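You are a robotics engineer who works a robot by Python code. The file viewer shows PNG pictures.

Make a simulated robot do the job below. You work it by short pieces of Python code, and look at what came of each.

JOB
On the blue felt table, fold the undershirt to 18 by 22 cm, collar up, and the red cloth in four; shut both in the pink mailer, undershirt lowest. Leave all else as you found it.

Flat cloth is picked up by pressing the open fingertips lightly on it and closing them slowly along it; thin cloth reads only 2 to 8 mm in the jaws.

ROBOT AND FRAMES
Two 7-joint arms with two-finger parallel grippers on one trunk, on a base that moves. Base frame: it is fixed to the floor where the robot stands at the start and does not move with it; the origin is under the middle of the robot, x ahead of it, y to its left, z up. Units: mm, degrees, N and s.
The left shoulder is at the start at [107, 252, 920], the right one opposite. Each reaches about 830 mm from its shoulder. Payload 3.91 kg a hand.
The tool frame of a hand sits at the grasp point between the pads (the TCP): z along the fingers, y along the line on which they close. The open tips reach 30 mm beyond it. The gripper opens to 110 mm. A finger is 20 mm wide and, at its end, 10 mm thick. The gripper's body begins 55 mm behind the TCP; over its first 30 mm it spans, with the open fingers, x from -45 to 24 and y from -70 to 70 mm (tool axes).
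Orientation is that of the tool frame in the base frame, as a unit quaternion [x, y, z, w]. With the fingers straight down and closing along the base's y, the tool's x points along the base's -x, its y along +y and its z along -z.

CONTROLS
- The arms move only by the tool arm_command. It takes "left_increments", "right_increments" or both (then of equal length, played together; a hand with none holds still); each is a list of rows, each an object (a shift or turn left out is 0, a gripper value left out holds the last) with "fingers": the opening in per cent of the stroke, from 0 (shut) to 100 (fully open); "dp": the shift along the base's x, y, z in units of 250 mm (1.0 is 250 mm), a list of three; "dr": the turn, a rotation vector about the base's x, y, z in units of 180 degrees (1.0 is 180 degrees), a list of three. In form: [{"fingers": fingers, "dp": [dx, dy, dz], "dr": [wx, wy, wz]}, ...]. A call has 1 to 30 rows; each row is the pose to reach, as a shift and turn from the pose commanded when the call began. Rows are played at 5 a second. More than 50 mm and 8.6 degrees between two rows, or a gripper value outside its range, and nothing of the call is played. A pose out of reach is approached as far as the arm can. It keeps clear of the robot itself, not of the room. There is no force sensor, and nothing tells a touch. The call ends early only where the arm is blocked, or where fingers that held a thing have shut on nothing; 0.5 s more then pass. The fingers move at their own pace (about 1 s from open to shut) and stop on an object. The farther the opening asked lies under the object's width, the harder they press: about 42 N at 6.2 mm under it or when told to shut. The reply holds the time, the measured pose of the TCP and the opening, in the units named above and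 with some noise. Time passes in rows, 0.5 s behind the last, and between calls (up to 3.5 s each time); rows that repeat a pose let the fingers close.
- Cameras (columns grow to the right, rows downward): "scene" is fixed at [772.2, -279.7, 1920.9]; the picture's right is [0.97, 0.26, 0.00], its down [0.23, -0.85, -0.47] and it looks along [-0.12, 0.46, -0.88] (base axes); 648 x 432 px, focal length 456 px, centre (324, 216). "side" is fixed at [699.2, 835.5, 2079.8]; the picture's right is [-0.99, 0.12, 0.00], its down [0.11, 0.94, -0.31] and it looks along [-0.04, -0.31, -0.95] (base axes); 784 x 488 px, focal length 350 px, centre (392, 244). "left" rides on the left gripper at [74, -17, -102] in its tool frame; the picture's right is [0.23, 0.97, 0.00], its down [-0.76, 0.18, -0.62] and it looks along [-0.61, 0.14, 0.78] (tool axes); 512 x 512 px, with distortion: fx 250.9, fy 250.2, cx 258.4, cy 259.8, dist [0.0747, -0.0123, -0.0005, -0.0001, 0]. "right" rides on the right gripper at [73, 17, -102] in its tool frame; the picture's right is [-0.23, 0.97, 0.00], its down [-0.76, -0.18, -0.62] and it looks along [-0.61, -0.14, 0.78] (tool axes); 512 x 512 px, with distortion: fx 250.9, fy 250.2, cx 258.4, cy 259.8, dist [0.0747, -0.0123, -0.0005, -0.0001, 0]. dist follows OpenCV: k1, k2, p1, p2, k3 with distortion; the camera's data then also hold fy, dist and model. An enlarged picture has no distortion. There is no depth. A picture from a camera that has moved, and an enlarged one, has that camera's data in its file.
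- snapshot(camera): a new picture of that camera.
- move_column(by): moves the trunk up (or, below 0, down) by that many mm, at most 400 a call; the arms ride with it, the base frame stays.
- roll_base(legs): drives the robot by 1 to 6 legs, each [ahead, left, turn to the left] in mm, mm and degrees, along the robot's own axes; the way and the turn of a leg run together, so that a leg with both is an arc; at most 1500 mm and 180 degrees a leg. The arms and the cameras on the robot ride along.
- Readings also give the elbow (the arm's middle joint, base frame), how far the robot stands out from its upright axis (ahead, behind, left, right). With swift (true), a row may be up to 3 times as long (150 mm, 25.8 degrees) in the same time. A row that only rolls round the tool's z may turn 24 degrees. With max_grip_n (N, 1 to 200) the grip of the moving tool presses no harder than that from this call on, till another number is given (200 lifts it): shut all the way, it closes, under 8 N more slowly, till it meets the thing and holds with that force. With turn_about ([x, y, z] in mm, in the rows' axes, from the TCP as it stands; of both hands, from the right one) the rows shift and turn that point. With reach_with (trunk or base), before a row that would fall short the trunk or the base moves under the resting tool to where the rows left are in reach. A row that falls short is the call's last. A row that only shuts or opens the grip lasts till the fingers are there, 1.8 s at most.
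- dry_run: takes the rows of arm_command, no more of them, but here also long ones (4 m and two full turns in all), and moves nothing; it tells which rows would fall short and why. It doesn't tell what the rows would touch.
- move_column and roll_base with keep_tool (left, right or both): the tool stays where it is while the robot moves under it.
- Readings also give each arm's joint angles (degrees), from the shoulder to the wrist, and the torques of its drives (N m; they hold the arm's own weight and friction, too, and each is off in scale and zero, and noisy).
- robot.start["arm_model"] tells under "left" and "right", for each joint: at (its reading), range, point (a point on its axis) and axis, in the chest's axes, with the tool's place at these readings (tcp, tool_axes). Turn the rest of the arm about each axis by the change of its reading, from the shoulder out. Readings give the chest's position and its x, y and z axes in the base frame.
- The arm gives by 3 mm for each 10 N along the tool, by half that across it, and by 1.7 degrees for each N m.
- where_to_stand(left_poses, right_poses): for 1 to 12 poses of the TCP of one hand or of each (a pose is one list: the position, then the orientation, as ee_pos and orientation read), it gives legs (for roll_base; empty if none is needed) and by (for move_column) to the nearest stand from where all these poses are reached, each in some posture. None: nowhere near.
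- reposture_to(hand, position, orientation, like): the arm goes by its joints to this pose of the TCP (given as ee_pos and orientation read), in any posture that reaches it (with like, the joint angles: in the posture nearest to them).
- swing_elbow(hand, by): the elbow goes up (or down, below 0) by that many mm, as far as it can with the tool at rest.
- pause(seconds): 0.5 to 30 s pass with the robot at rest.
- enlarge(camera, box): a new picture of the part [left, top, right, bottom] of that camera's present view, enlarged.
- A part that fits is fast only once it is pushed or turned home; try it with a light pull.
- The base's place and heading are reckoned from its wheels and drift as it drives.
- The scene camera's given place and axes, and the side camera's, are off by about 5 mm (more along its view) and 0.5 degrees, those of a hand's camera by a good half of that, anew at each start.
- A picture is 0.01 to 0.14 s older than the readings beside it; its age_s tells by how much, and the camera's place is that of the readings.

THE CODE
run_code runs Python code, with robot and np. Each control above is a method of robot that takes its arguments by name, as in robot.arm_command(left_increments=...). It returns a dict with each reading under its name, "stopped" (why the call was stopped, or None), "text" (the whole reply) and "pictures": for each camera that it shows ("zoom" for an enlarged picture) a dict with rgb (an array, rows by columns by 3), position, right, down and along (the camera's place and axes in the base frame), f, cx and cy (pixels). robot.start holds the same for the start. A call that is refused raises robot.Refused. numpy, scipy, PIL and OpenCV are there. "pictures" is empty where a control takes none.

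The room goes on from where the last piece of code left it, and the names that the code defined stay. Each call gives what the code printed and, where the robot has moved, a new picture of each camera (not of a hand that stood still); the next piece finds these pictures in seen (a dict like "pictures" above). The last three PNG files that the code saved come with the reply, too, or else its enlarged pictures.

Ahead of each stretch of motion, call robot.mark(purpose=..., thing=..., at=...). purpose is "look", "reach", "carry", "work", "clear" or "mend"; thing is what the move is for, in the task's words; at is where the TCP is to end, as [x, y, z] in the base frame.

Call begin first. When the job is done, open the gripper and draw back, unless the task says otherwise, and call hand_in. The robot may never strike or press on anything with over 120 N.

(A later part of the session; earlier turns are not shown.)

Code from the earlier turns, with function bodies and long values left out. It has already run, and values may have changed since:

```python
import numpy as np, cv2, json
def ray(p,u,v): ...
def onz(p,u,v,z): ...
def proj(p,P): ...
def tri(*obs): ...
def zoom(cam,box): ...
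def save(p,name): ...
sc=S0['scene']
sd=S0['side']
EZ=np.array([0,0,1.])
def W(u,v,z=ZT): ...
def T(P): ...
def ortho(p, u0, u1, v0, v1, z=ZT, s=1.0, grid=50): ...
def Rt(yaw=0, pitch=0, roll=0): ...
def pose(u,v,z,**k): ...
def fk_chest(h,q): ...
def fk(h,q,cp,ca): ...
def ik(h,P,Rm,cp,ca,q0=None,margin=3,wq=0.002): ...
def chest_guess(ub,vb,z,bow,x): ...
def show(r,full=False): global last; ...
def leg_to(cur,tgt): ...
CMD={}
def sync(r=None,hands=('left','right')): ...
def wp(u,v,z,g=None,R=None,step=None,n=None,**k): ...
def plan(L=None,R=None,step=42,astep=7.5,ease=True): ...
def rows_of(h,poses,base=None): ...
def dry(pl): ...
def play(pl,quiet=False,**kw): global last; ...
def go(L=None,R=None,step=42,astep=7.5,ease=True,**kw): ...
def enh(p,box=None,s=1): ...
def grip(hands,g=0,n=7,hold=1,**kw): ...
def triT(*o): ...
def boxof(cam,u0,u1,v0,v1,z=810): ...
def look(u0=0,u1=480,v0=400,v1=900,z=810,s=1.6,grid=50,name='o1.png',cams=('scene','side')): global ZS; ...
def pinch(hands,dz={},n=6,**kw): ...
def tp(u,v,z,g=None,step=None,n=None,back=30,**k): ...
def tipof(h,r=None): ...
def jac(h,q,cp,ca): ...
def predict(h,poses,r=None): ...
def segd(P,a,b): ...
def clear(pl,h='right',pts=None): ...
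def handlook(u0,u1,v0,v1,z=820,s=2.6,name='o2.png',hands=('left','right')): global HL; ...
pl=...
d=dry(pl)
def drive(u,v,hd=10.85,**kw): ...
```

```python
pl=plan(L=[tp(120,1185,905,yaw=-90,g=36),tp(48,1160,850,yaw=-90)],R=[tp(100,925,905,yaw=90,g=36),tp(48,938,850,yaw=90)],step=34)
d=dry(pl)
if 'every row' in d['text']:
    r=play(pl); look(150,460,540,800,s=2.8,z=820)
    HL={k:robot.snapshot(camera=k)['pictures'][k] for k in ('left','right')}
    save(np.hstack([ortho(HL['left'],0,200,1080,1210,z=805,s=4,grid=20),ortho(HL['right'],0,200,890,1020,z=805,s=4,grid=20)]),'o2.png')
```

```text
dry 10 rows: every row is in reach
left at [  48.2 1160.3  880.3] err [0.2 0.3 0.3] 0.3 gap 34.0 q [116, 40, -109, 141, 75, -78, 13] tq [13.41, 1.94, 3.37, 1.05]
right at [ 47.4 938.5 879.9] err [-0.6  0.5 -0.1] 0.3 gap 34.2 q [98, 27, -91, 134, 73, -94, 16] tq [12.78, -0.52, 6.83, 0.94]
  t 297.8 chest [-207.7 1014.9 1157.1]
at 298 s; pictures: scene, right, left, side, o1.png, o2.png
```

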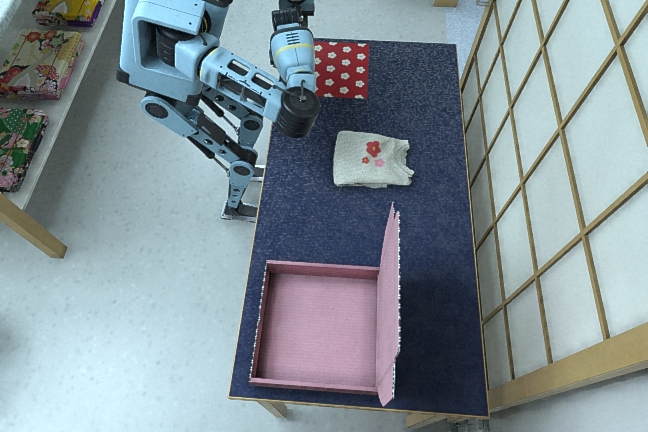

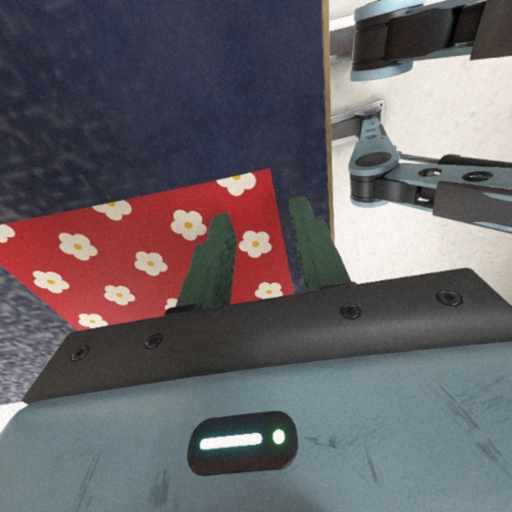

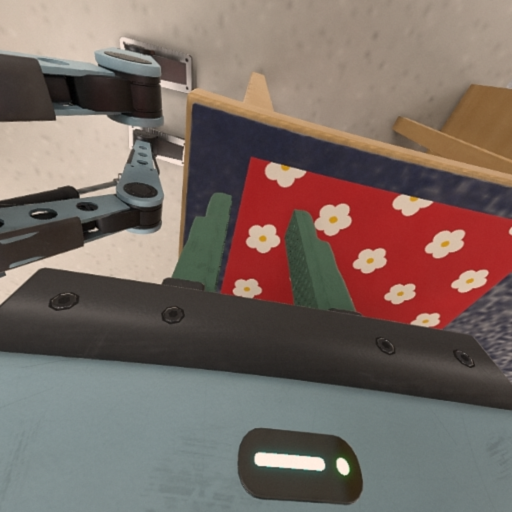

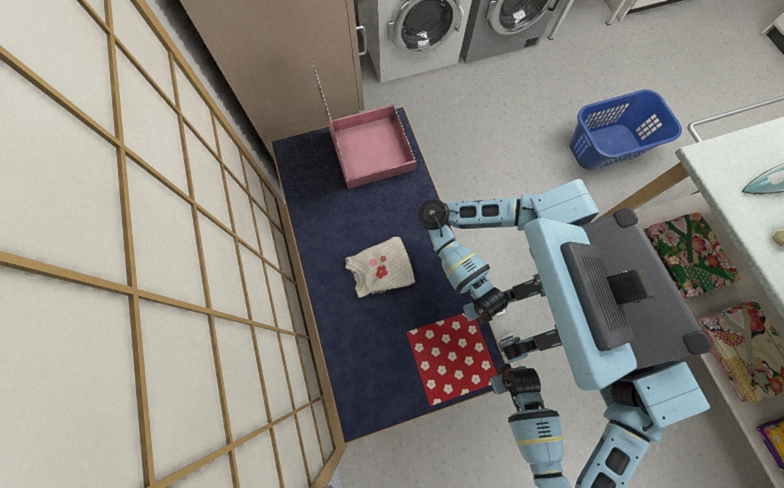

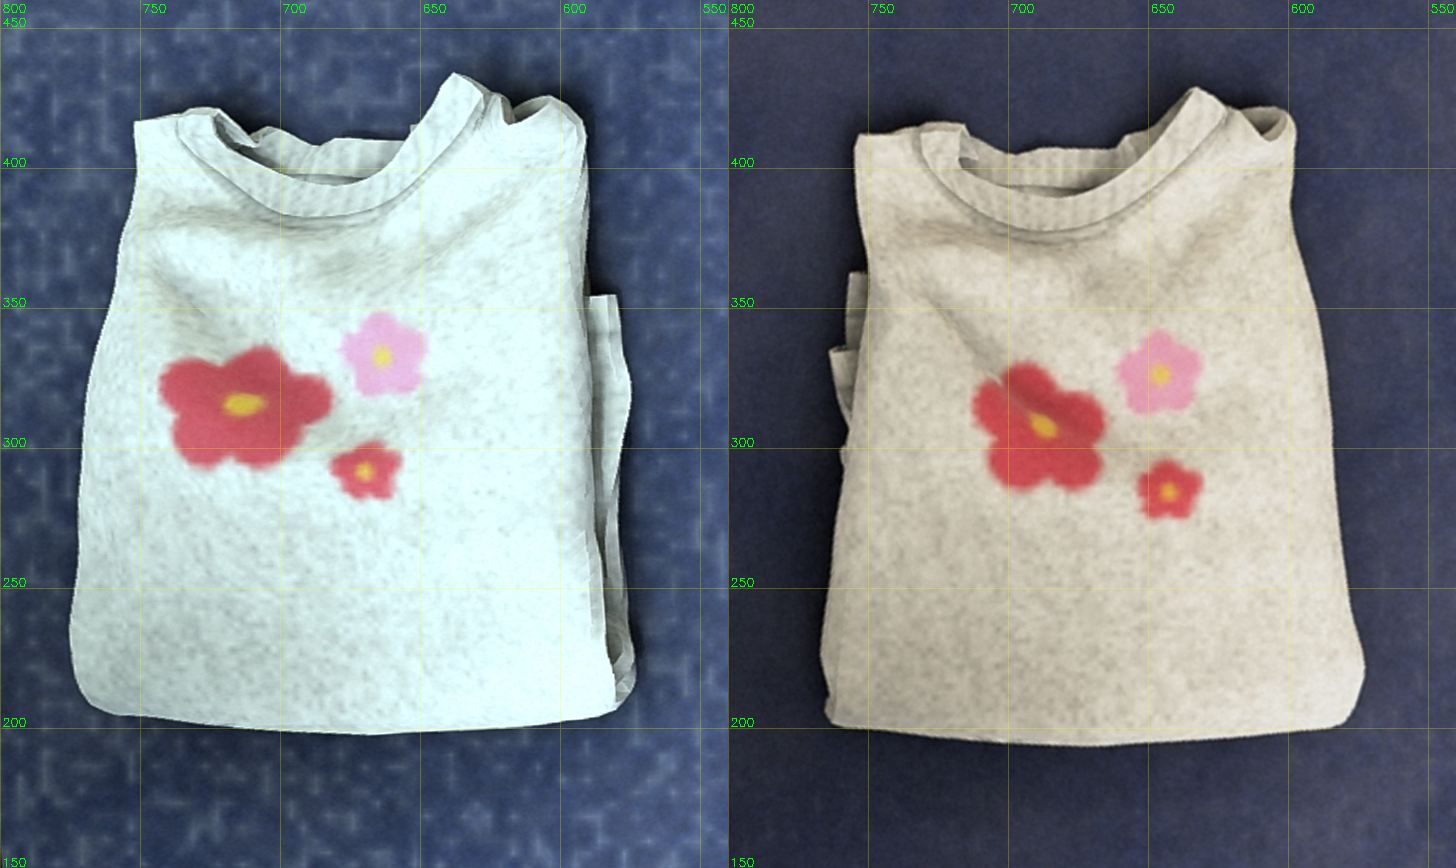

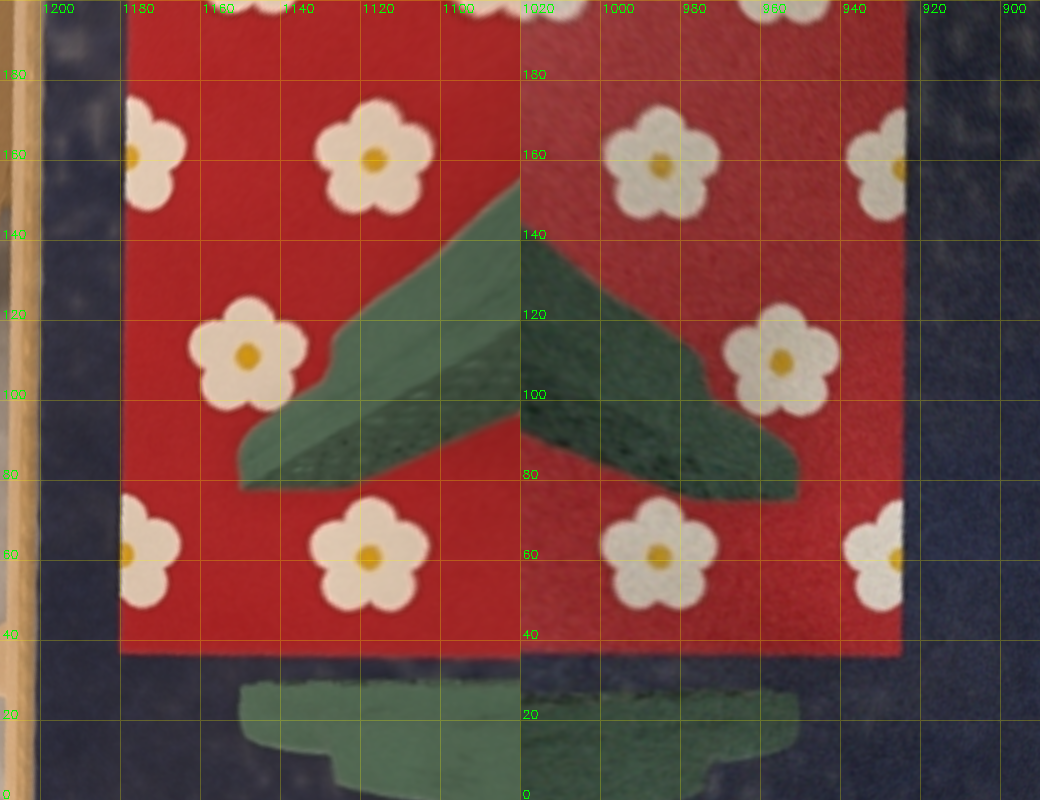

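```python
pl=plan(L=[tp(46,1164,818,yaw=-90),tp(46,1164,802.3,yaw=-90,step=7)],R=[tp(45,940,818,yaw=90),tp(45,940,801.8,yaw=90,step=7)],step=22)
d=dry(pl)
if 'every row' in d['text']:
    r=play(pl); print(tipof('left'),tipof('right'))
```

```text
dry 5 rows: every row is in reach
left at [  45.9 1164.9  832.6] err [-0.1  0.9  0.3] 0.4 gap 34.0 q [110, 40, -114, 138, 66, -76, 13] tq [13.86, 1.95, 2.75, 2.17]
right at [ 45.4 940.5 831.7] err [ 0.4  0.5 -0.1] 0.3 gap 34.2 q [94, 27, -96, 131, 64, -91, 14] tq [12.36, -0.39, 6.48, 2.02]
  t 299.1 chest [-207.7 1014.8 1157.2]
[  46.  1164.8  802.6] [ 45.5 940.5 801.7]
at 299 s; pictures: scene, right, left, side
```

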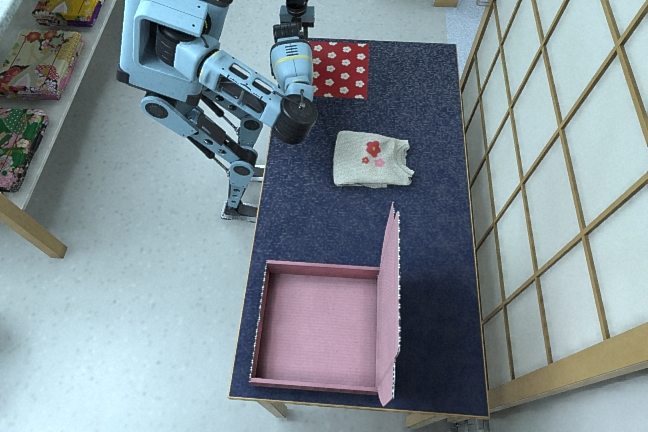

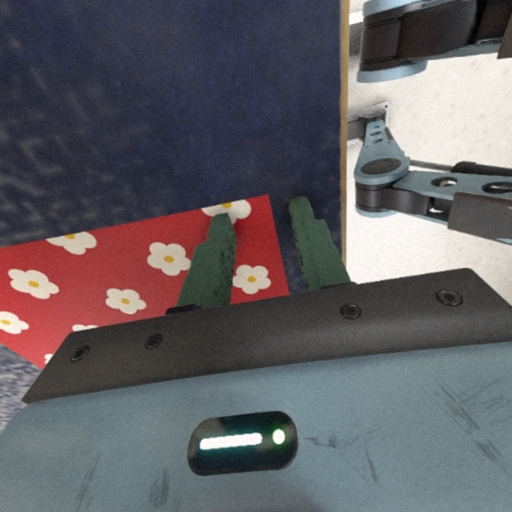

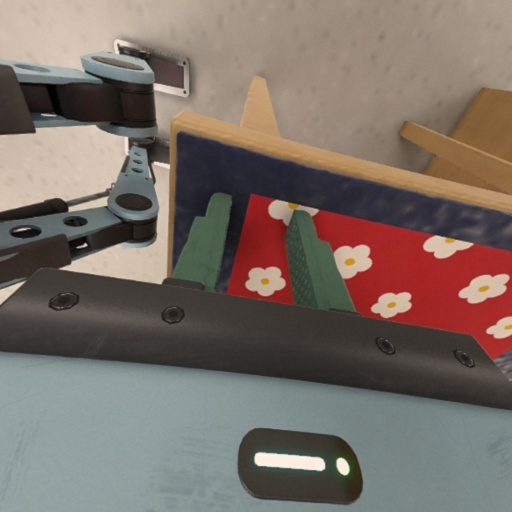

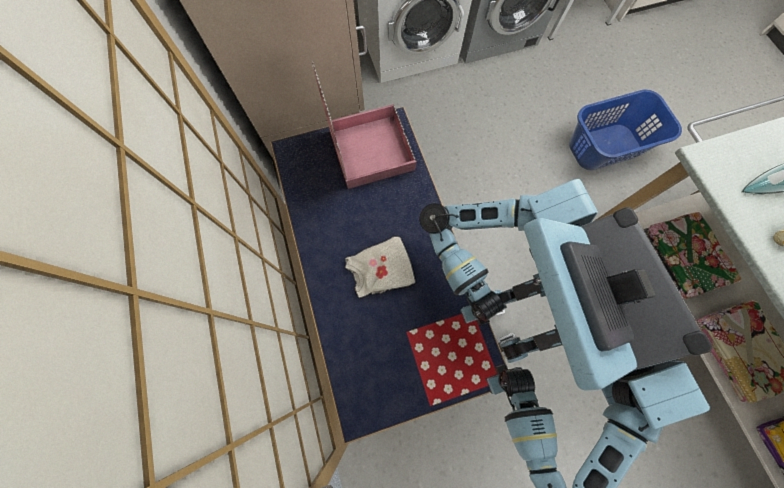

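```python
robot.mark(purpose='work',thing='red cloth',at=list(W(280,1164,840)))
pl={h:[dict(p=CMD[h]['p']+EZ*dz,R=CMD[h]['R'],g=g) for g in (34,26,18,10,0,0)] for h,dz in (('left',-1.8),('right',-2.3))}
r=play(pl)
HL={k:robot.snapshot(camera=k)['pictures'][k] for k in ('left','right')}
save(np.hstack([ortho(HL['left'],0,300,1080,1210,z=804,s=3,grid=20),ortho(HL['right'],0,300,890,1020,z=804,s=3,grid=20)]),'o2.png')
```

```text
left at [  46.7 1163.9  832.6] err [ 0.7 -0.1  2.1] 0.4 gap 0.4 q [110, 40, -114, 138, 66, -76, 13] tq [11.92, 1.46, 1.42, 1.91]
right at [ 45.7 940.6 831. ] err [0.7 0.6 1.5] 0.5 gap 1.7 q [94, 27, -96, 131, 64, -91, 14] tq [10.95, -0.79, 4.89, 1.92]
  t 306.3 chest [-207.7 1014.8 1157.2]
at 306 s; pictures: scene, right, left, side, o2.png
```

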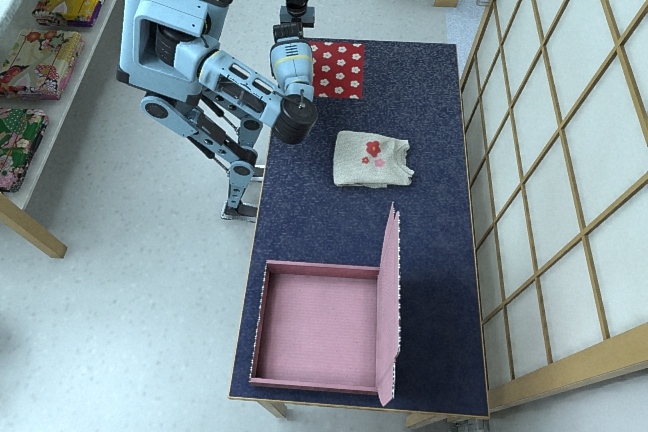

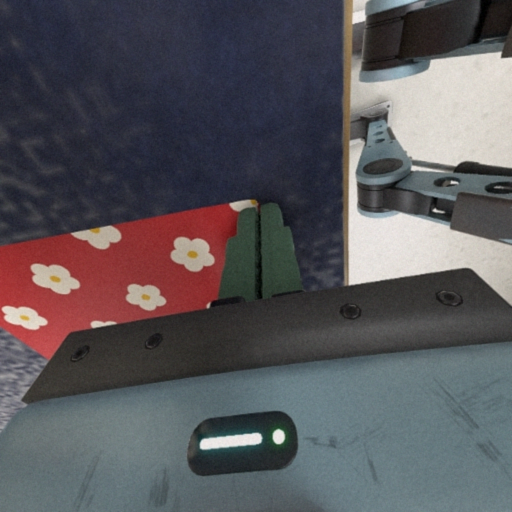

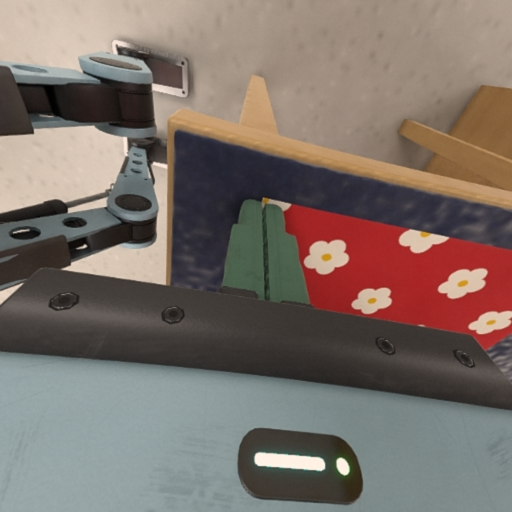

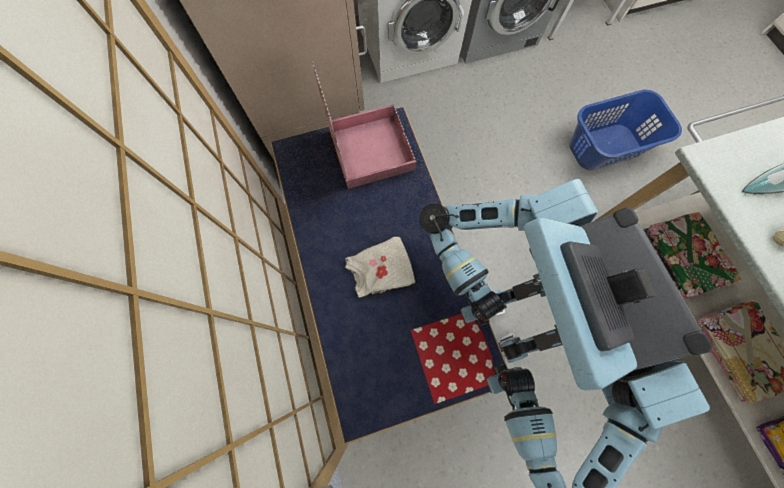

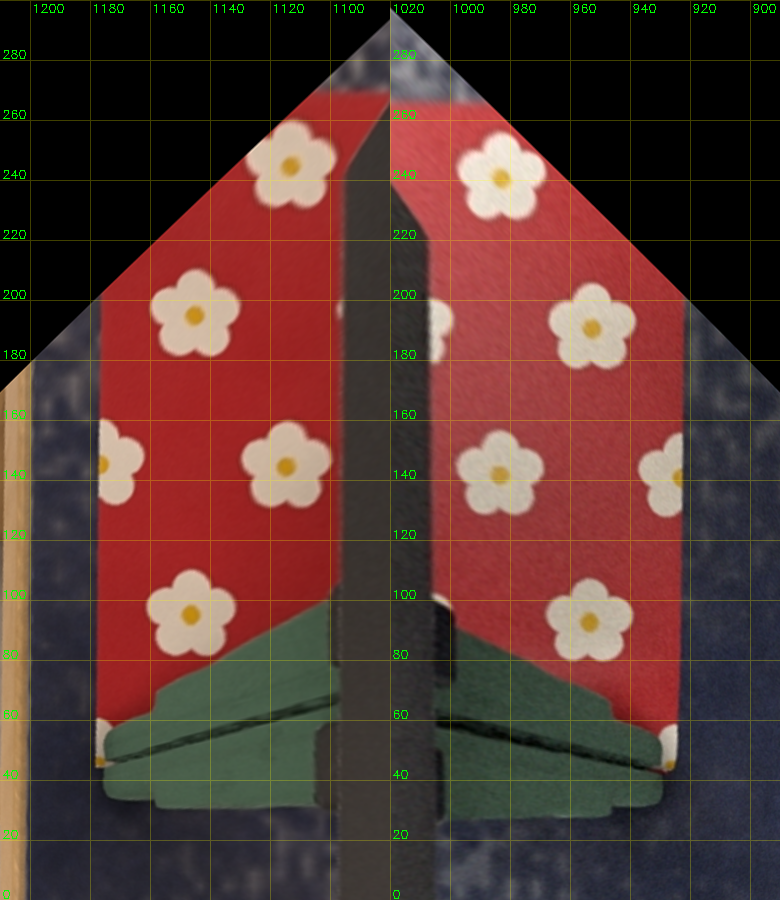

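```python
a=zoom('left',[215,175,325,285]); b=zoom('right',[205,175,315,285])
save(np.hstack([a['rgb'],b['rgb']]),'c1.png')
save(zoom('side',boxof('side',0,300,900,1200)),'c2.png')
```

```text
at 306 s; pictures: c1.png, c2.png
```

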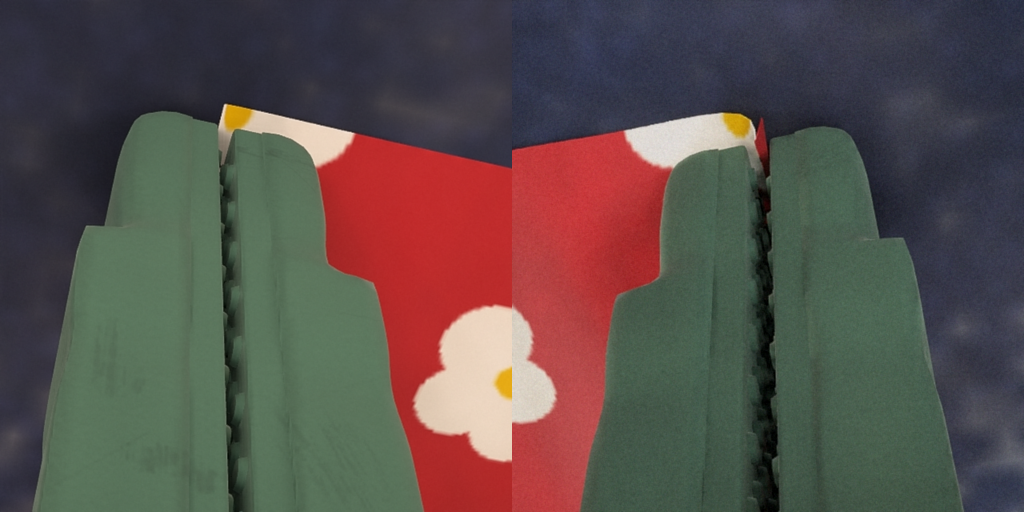

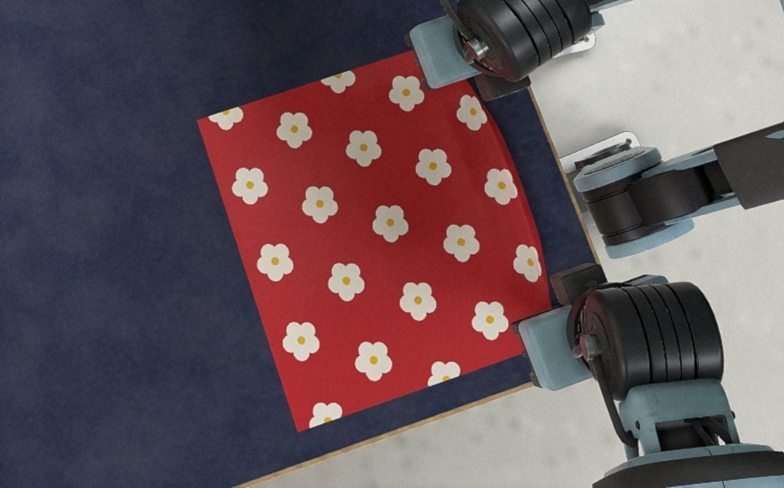

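```python
pa=[(52,830,0),(88,862,-6),(144,875,-14),(200,858,-24),(236,825,-32)]
pl=plan(L=[tp(u+2,1163,z,yaw=-90,pitch=p) for u,z,p in pa],R=[tp(u-1,940,z,yaw=90,pitch=p) for u,z,p in pa],step=18)
d=dry(pl)
if 'every row' in d['text']:
    r=play(pl); look(0,330,880,1210,s=2.2,z=806)
    HL={k:robot.snapshot(camera=k)['pictures'][k] for k in ('left','right')}
    save(np.hstack([ortho(HL['left'],100,320,1080,1210,z=804,s=4,grid=20),ortho(HL['right'],100,320,890,1020,z=804,s=4,grid=20)]),'o2.png')
```

```text
dry 16 rows: every row is in reach
left at [ 253.5 1163.   850.7] err [-0.4  0.   0.3] 0.2 gap 0.0 q [108, 21, -103, 66, 112, -96, -46] tq [22.27, 2.42, 3.71, -0.32]
right at [250.6 940.5 850.3] err [-0.3  0.5 -0.1] 0.1 gap 1.7 q [98, 10, -84, 59, 98, -105, -40] tq [20.3, -2.05, 6.63, 0.63]
  t 310.2 chest [-207.8 1014.9 1157.6]
at 310 s; pictures: scene, right, left, side, o1.png, o2.png
```

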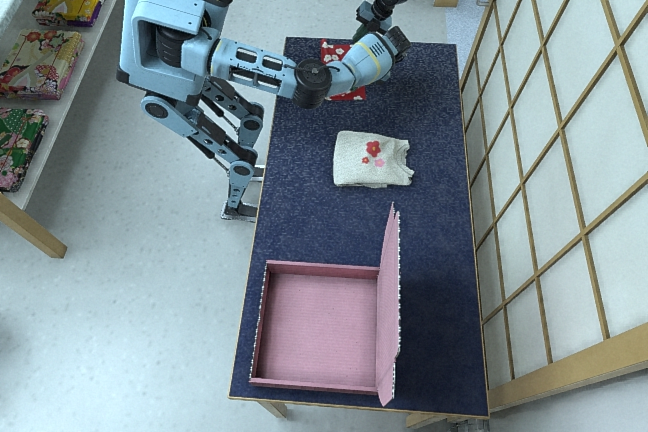

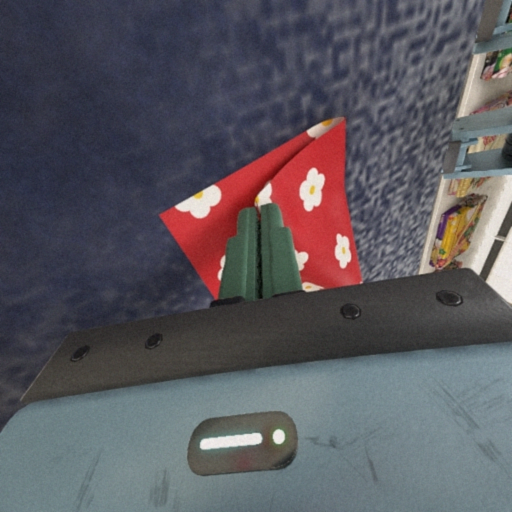

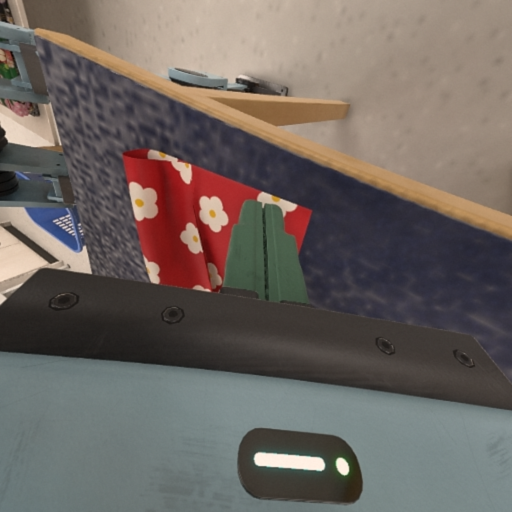

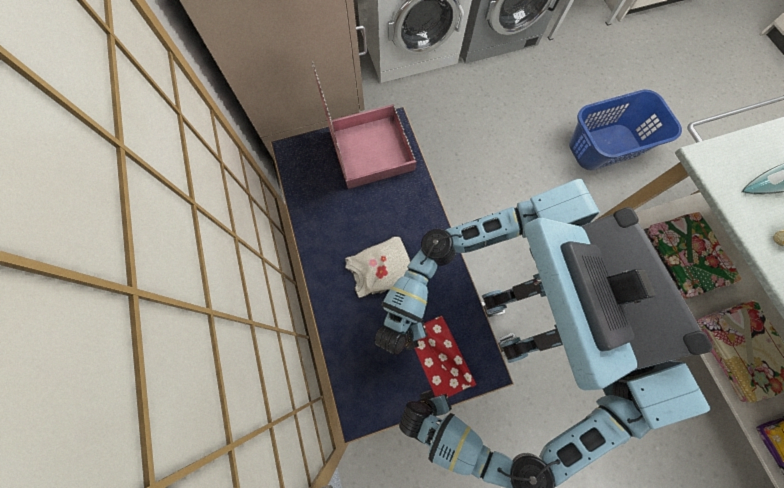

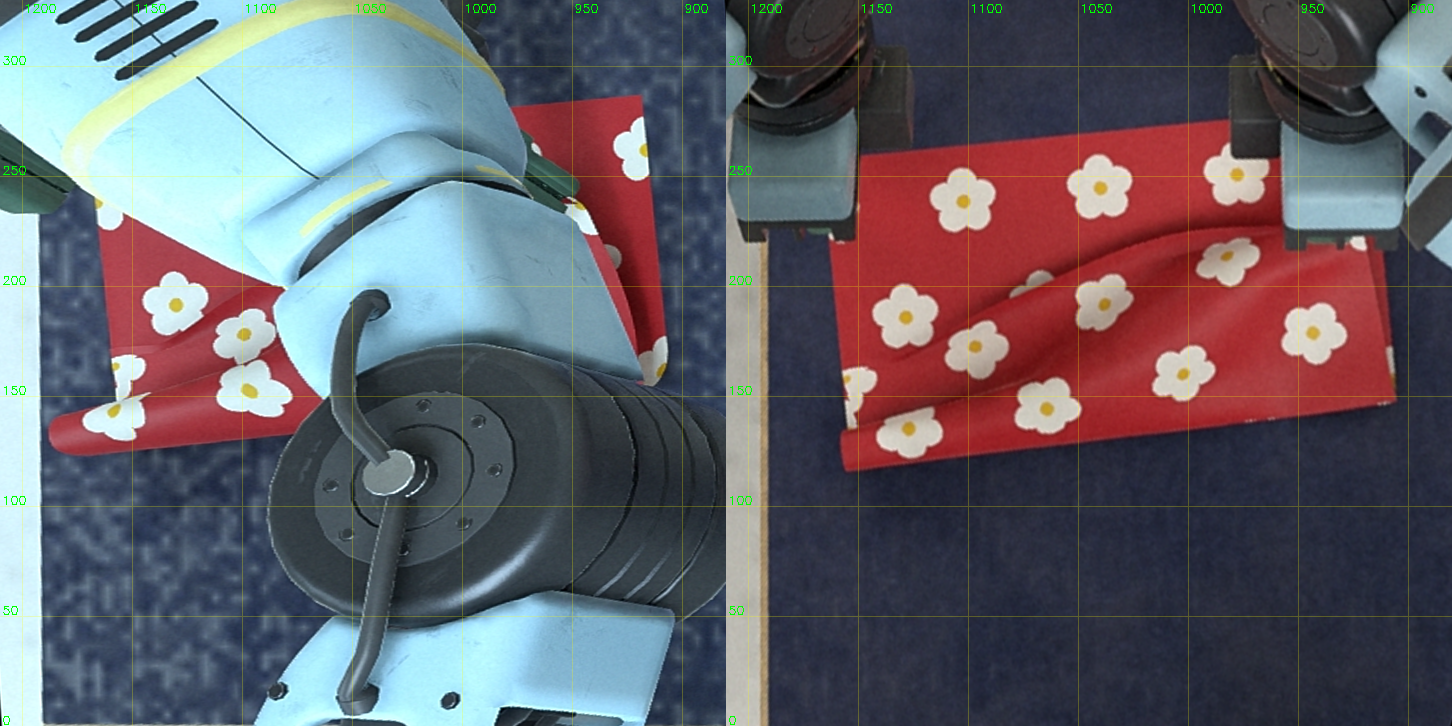

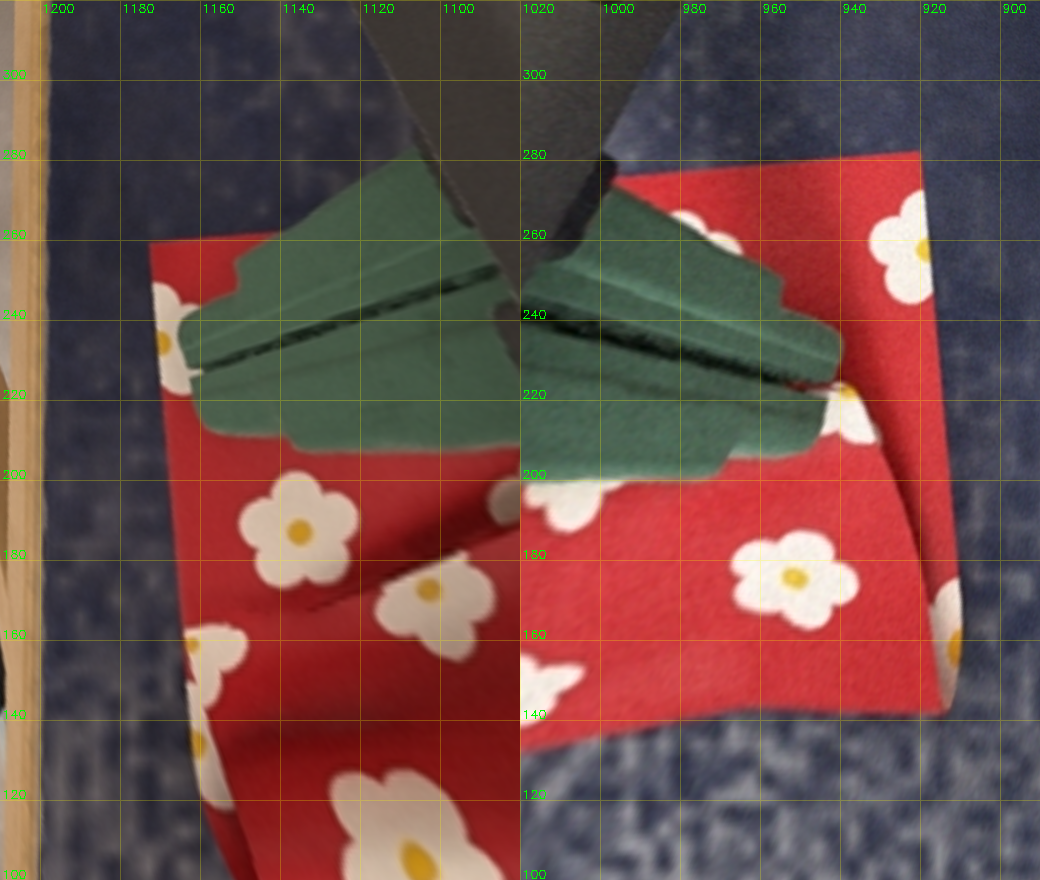

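```python
a=zoom('left',[110,125,250,265]); b=zoom('scene',boxof('scene',100,200,1110,1200)); c=zoom('side',boxof('side',100,220,1080,1190))
save(a,'c1.png'); save(b,'c2.png'); save(c,'c3.png'); print(T(a['position']))
```

```text
[ 291.8 1234.5  946.6]
at 310 s; pictures: c1.png, c2.png, c3.png
```

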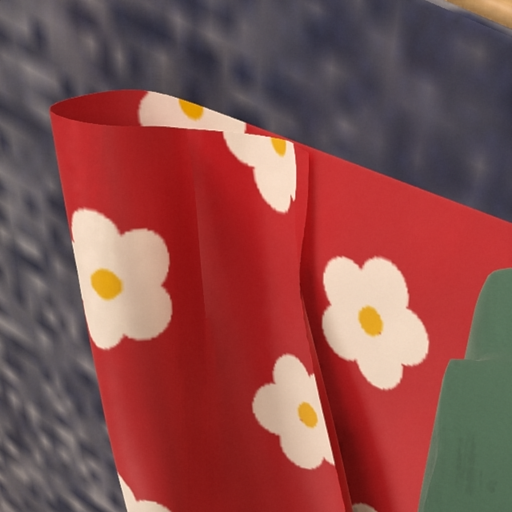

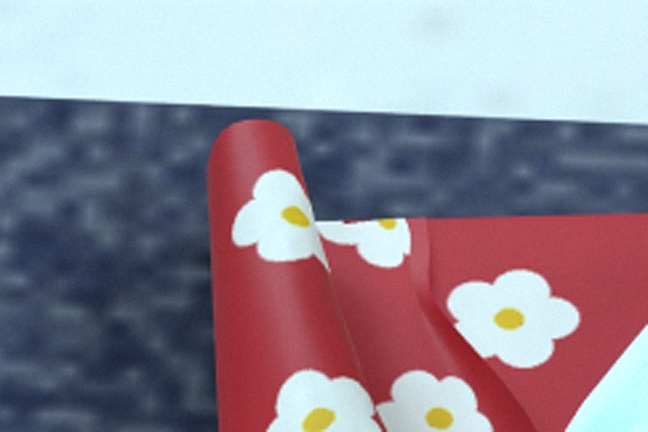

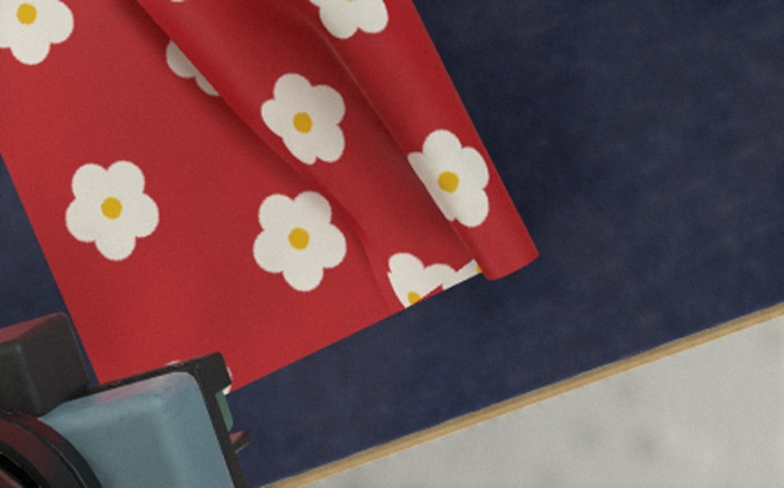

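```python
robot.mark(purpose='mend',thing='red cloth',at=list(W(240,1160,833)))
pl=plan(L=[tp(215,1160,850,yaw=-90,pitch=-18),tp(160,1151,845,yaw=-88,pitch=4),tp(157,1151,815,yaw=-85,pitch=8),tp(157,1151,802.3,yaw=-85,pitch=8,step=6)],step=20)
d=dry(pl)
if 'every row' in d['text']:
    r=play(pl); handlook(90,300,1080,1210,z=804,s=4,hands=('left',))
```

```text
dry 11 rows: every row is in reach
left at [ 153.1 1151.2  834. ] err [0.3 0.2 2. ] 0.2 gap 0.0 q [114, 36, -112, 123, 67, -72, 7] tq [13.68, 0.76, 2.92, 0.41]
  t 312.7 chest [-208.3 1014.9 1157.9]
at 313 s; pictures: scene, left, side, o2.png
```

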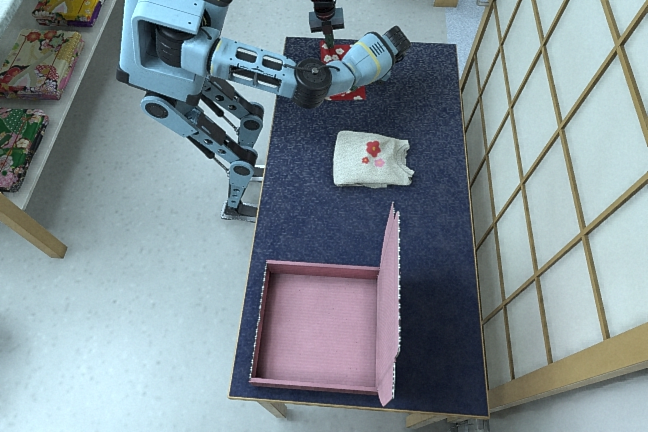

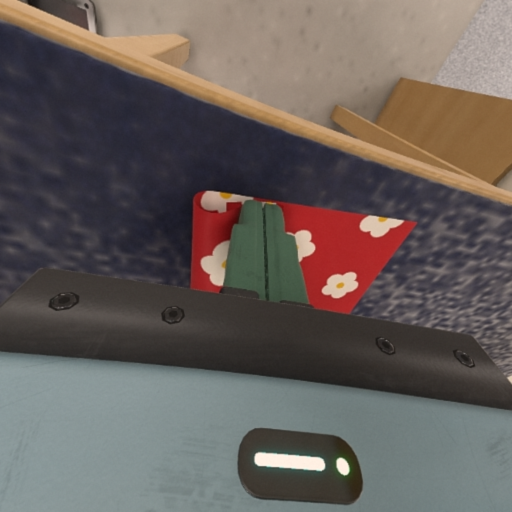

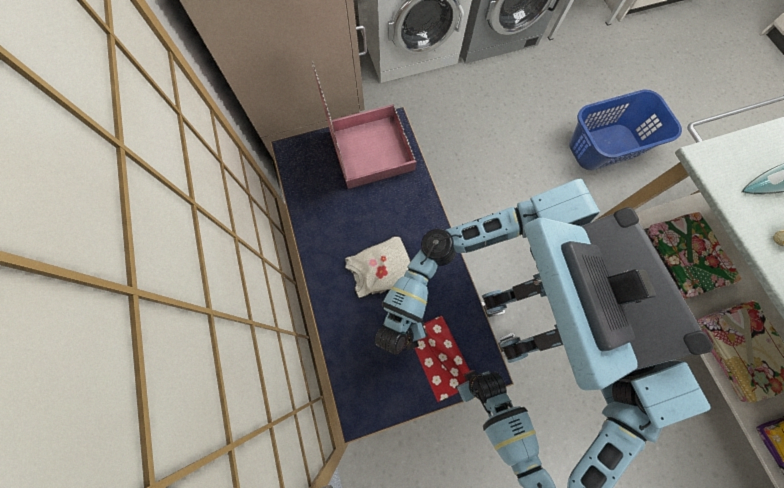

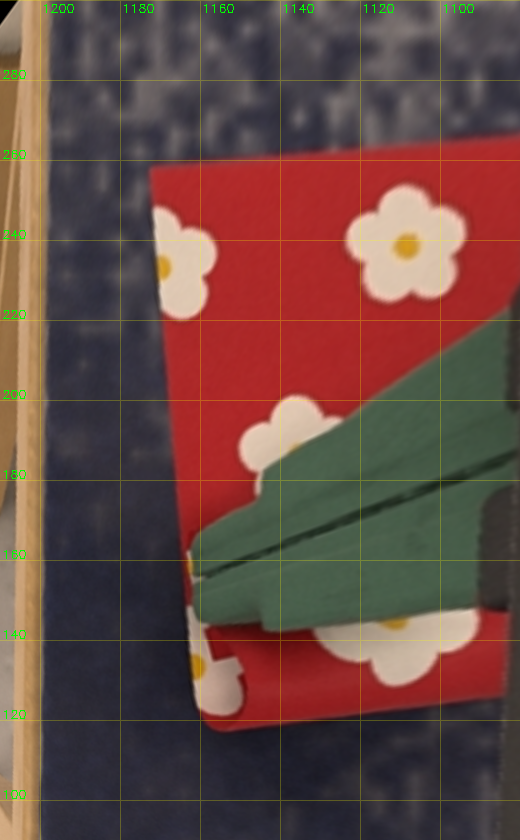

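```python
r=go(L=[tp(160,1151.3,803.2,yaw=-85,pitch=8,n=1),tp(197,1154.5,803.2,yaw=-85,pitch=8)],step=9)
handlook(90,310,1080,1210,z=804,s=4,hands=('left',)); look(60,330,880,1210,s=2.4,z=806,cams=('side',))
```

```text
left at [ 192.4 1155.3  834. ] err [-0.4  0.8  1.1] 0.1 gap 0.0 q [114, 35, -112, 115, 70, -69, 0] tq [16.38, 1.27, 4.23, 0.22]
  t 314.5 chest [-208.  1014.8 1158.5]
at 314 s; pictures: scene, left, side, o2.png, o1.png
```

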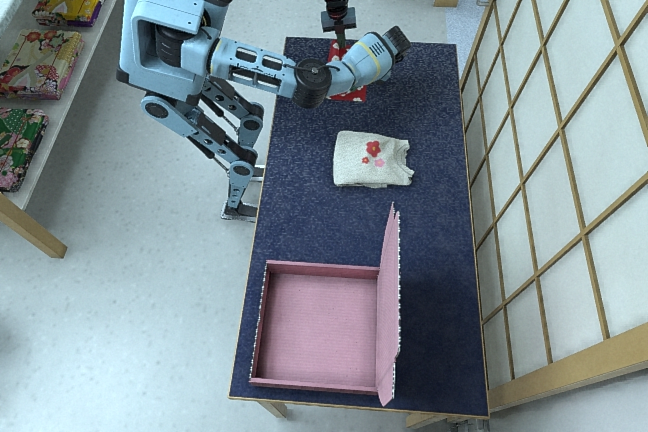

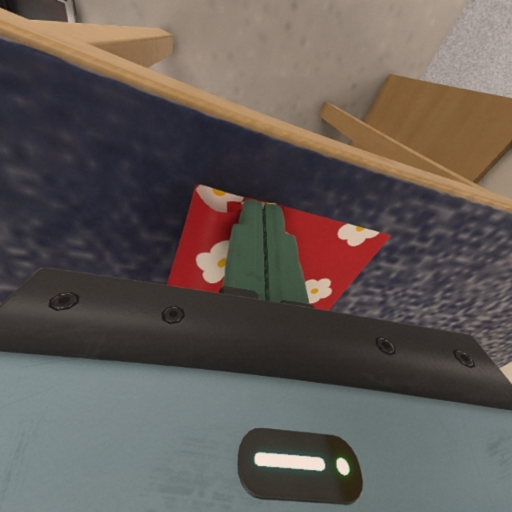

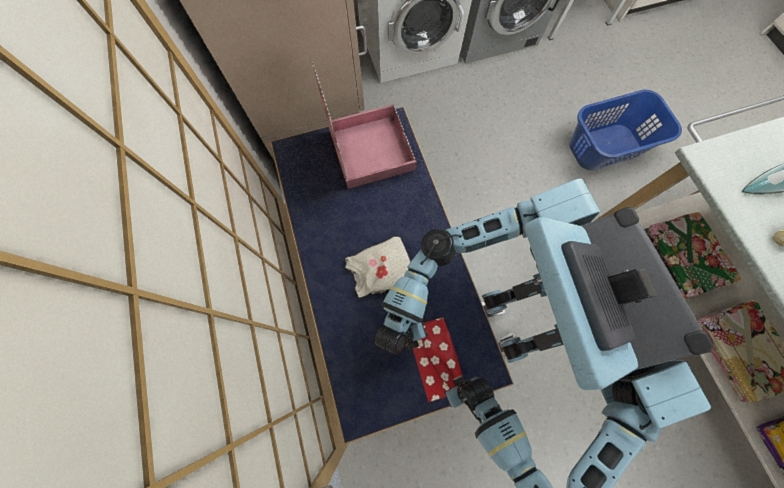

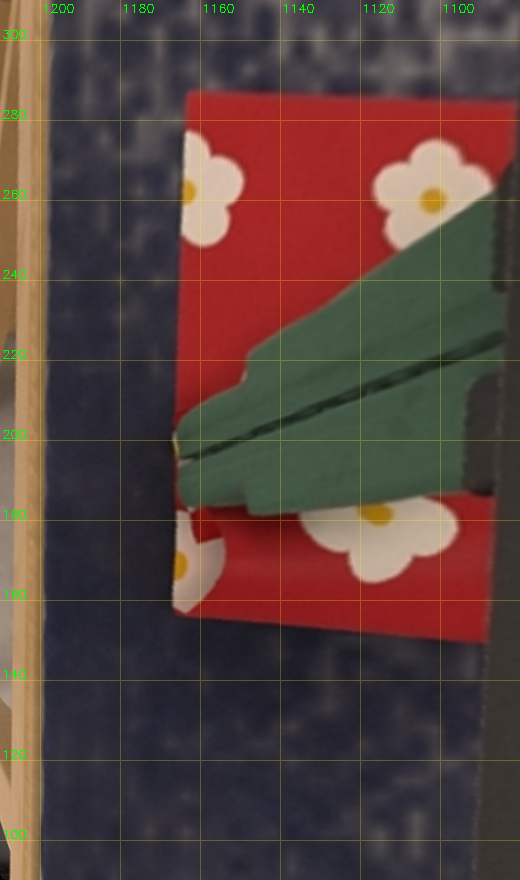

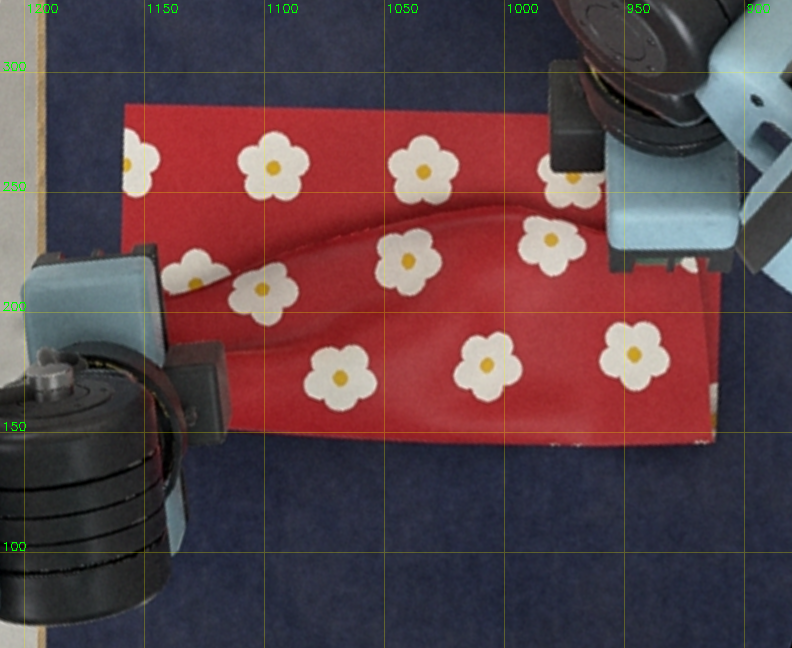

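```python
pl=plan(L=[tp(195,1154,810,yaw=-88,pitch=6),tp(178,1153,812,yaw=-90,pitch=4),tp(140,1152,816,yaw=-90,pitch=2),tp(90,1152,818,yaw=-90,pitch=0),tp(48,1152,816,yaw=-90,pitch=0),tp(50,1150,848,yaw=-90,pitch=0,g=26)],
        R=[tp(205,937,855,yaw=90,pitch=-24),tp(150,934,882,yaw=90,pitch=-14),tp(105,932,868,yaw=90,pitch=-7),tp(72,931,838,yaw=90,pitch=-2),tp(59,931,810,yaw=90,pitch=0),None],step=18)
d=dry(pl)
if 'every row' in d['text']:
    robot.mark(purpose='mend',thing='red cloth',at=list(W(50,1150,878)))
    r=play(pl); look(0,330,880,1210,s=2.2,z=806)
    HL={k:robot.snapshot(camera=k)['pictures'][k] for k in ('left','right')}
    save(np.hstack([ortho(HL['left'],0,220,1080,1210,z=803,s=4,grid=20),ortho(HL['right'],0,220,890,1020,z=803,s=4,grid=20)]),'o2.png')
```

```text
dry 17 rows: every row is in reach
left at [  50.2 1150.4  877.8] err [ 0.2  0.4 -0.2] 0.2 gap 26.2 q [118, 38, -111, 140, 76, -76, 14] tq [14.61, 1.56, 3.47, 1.06]
right at [ 58.8 931.  839.7] err [-0.2  0.  -0.3] 0.4 gap 1.7 q [95, 30, -95, 130, 67, -90, 12] tq [13.46, -1.12, 6.95, 1.88]
  t 318.3 chest [-207.5 1014.9 1157.3]
at 319 s; pictures: scene, right, left, side, o1.png, o2.png
```

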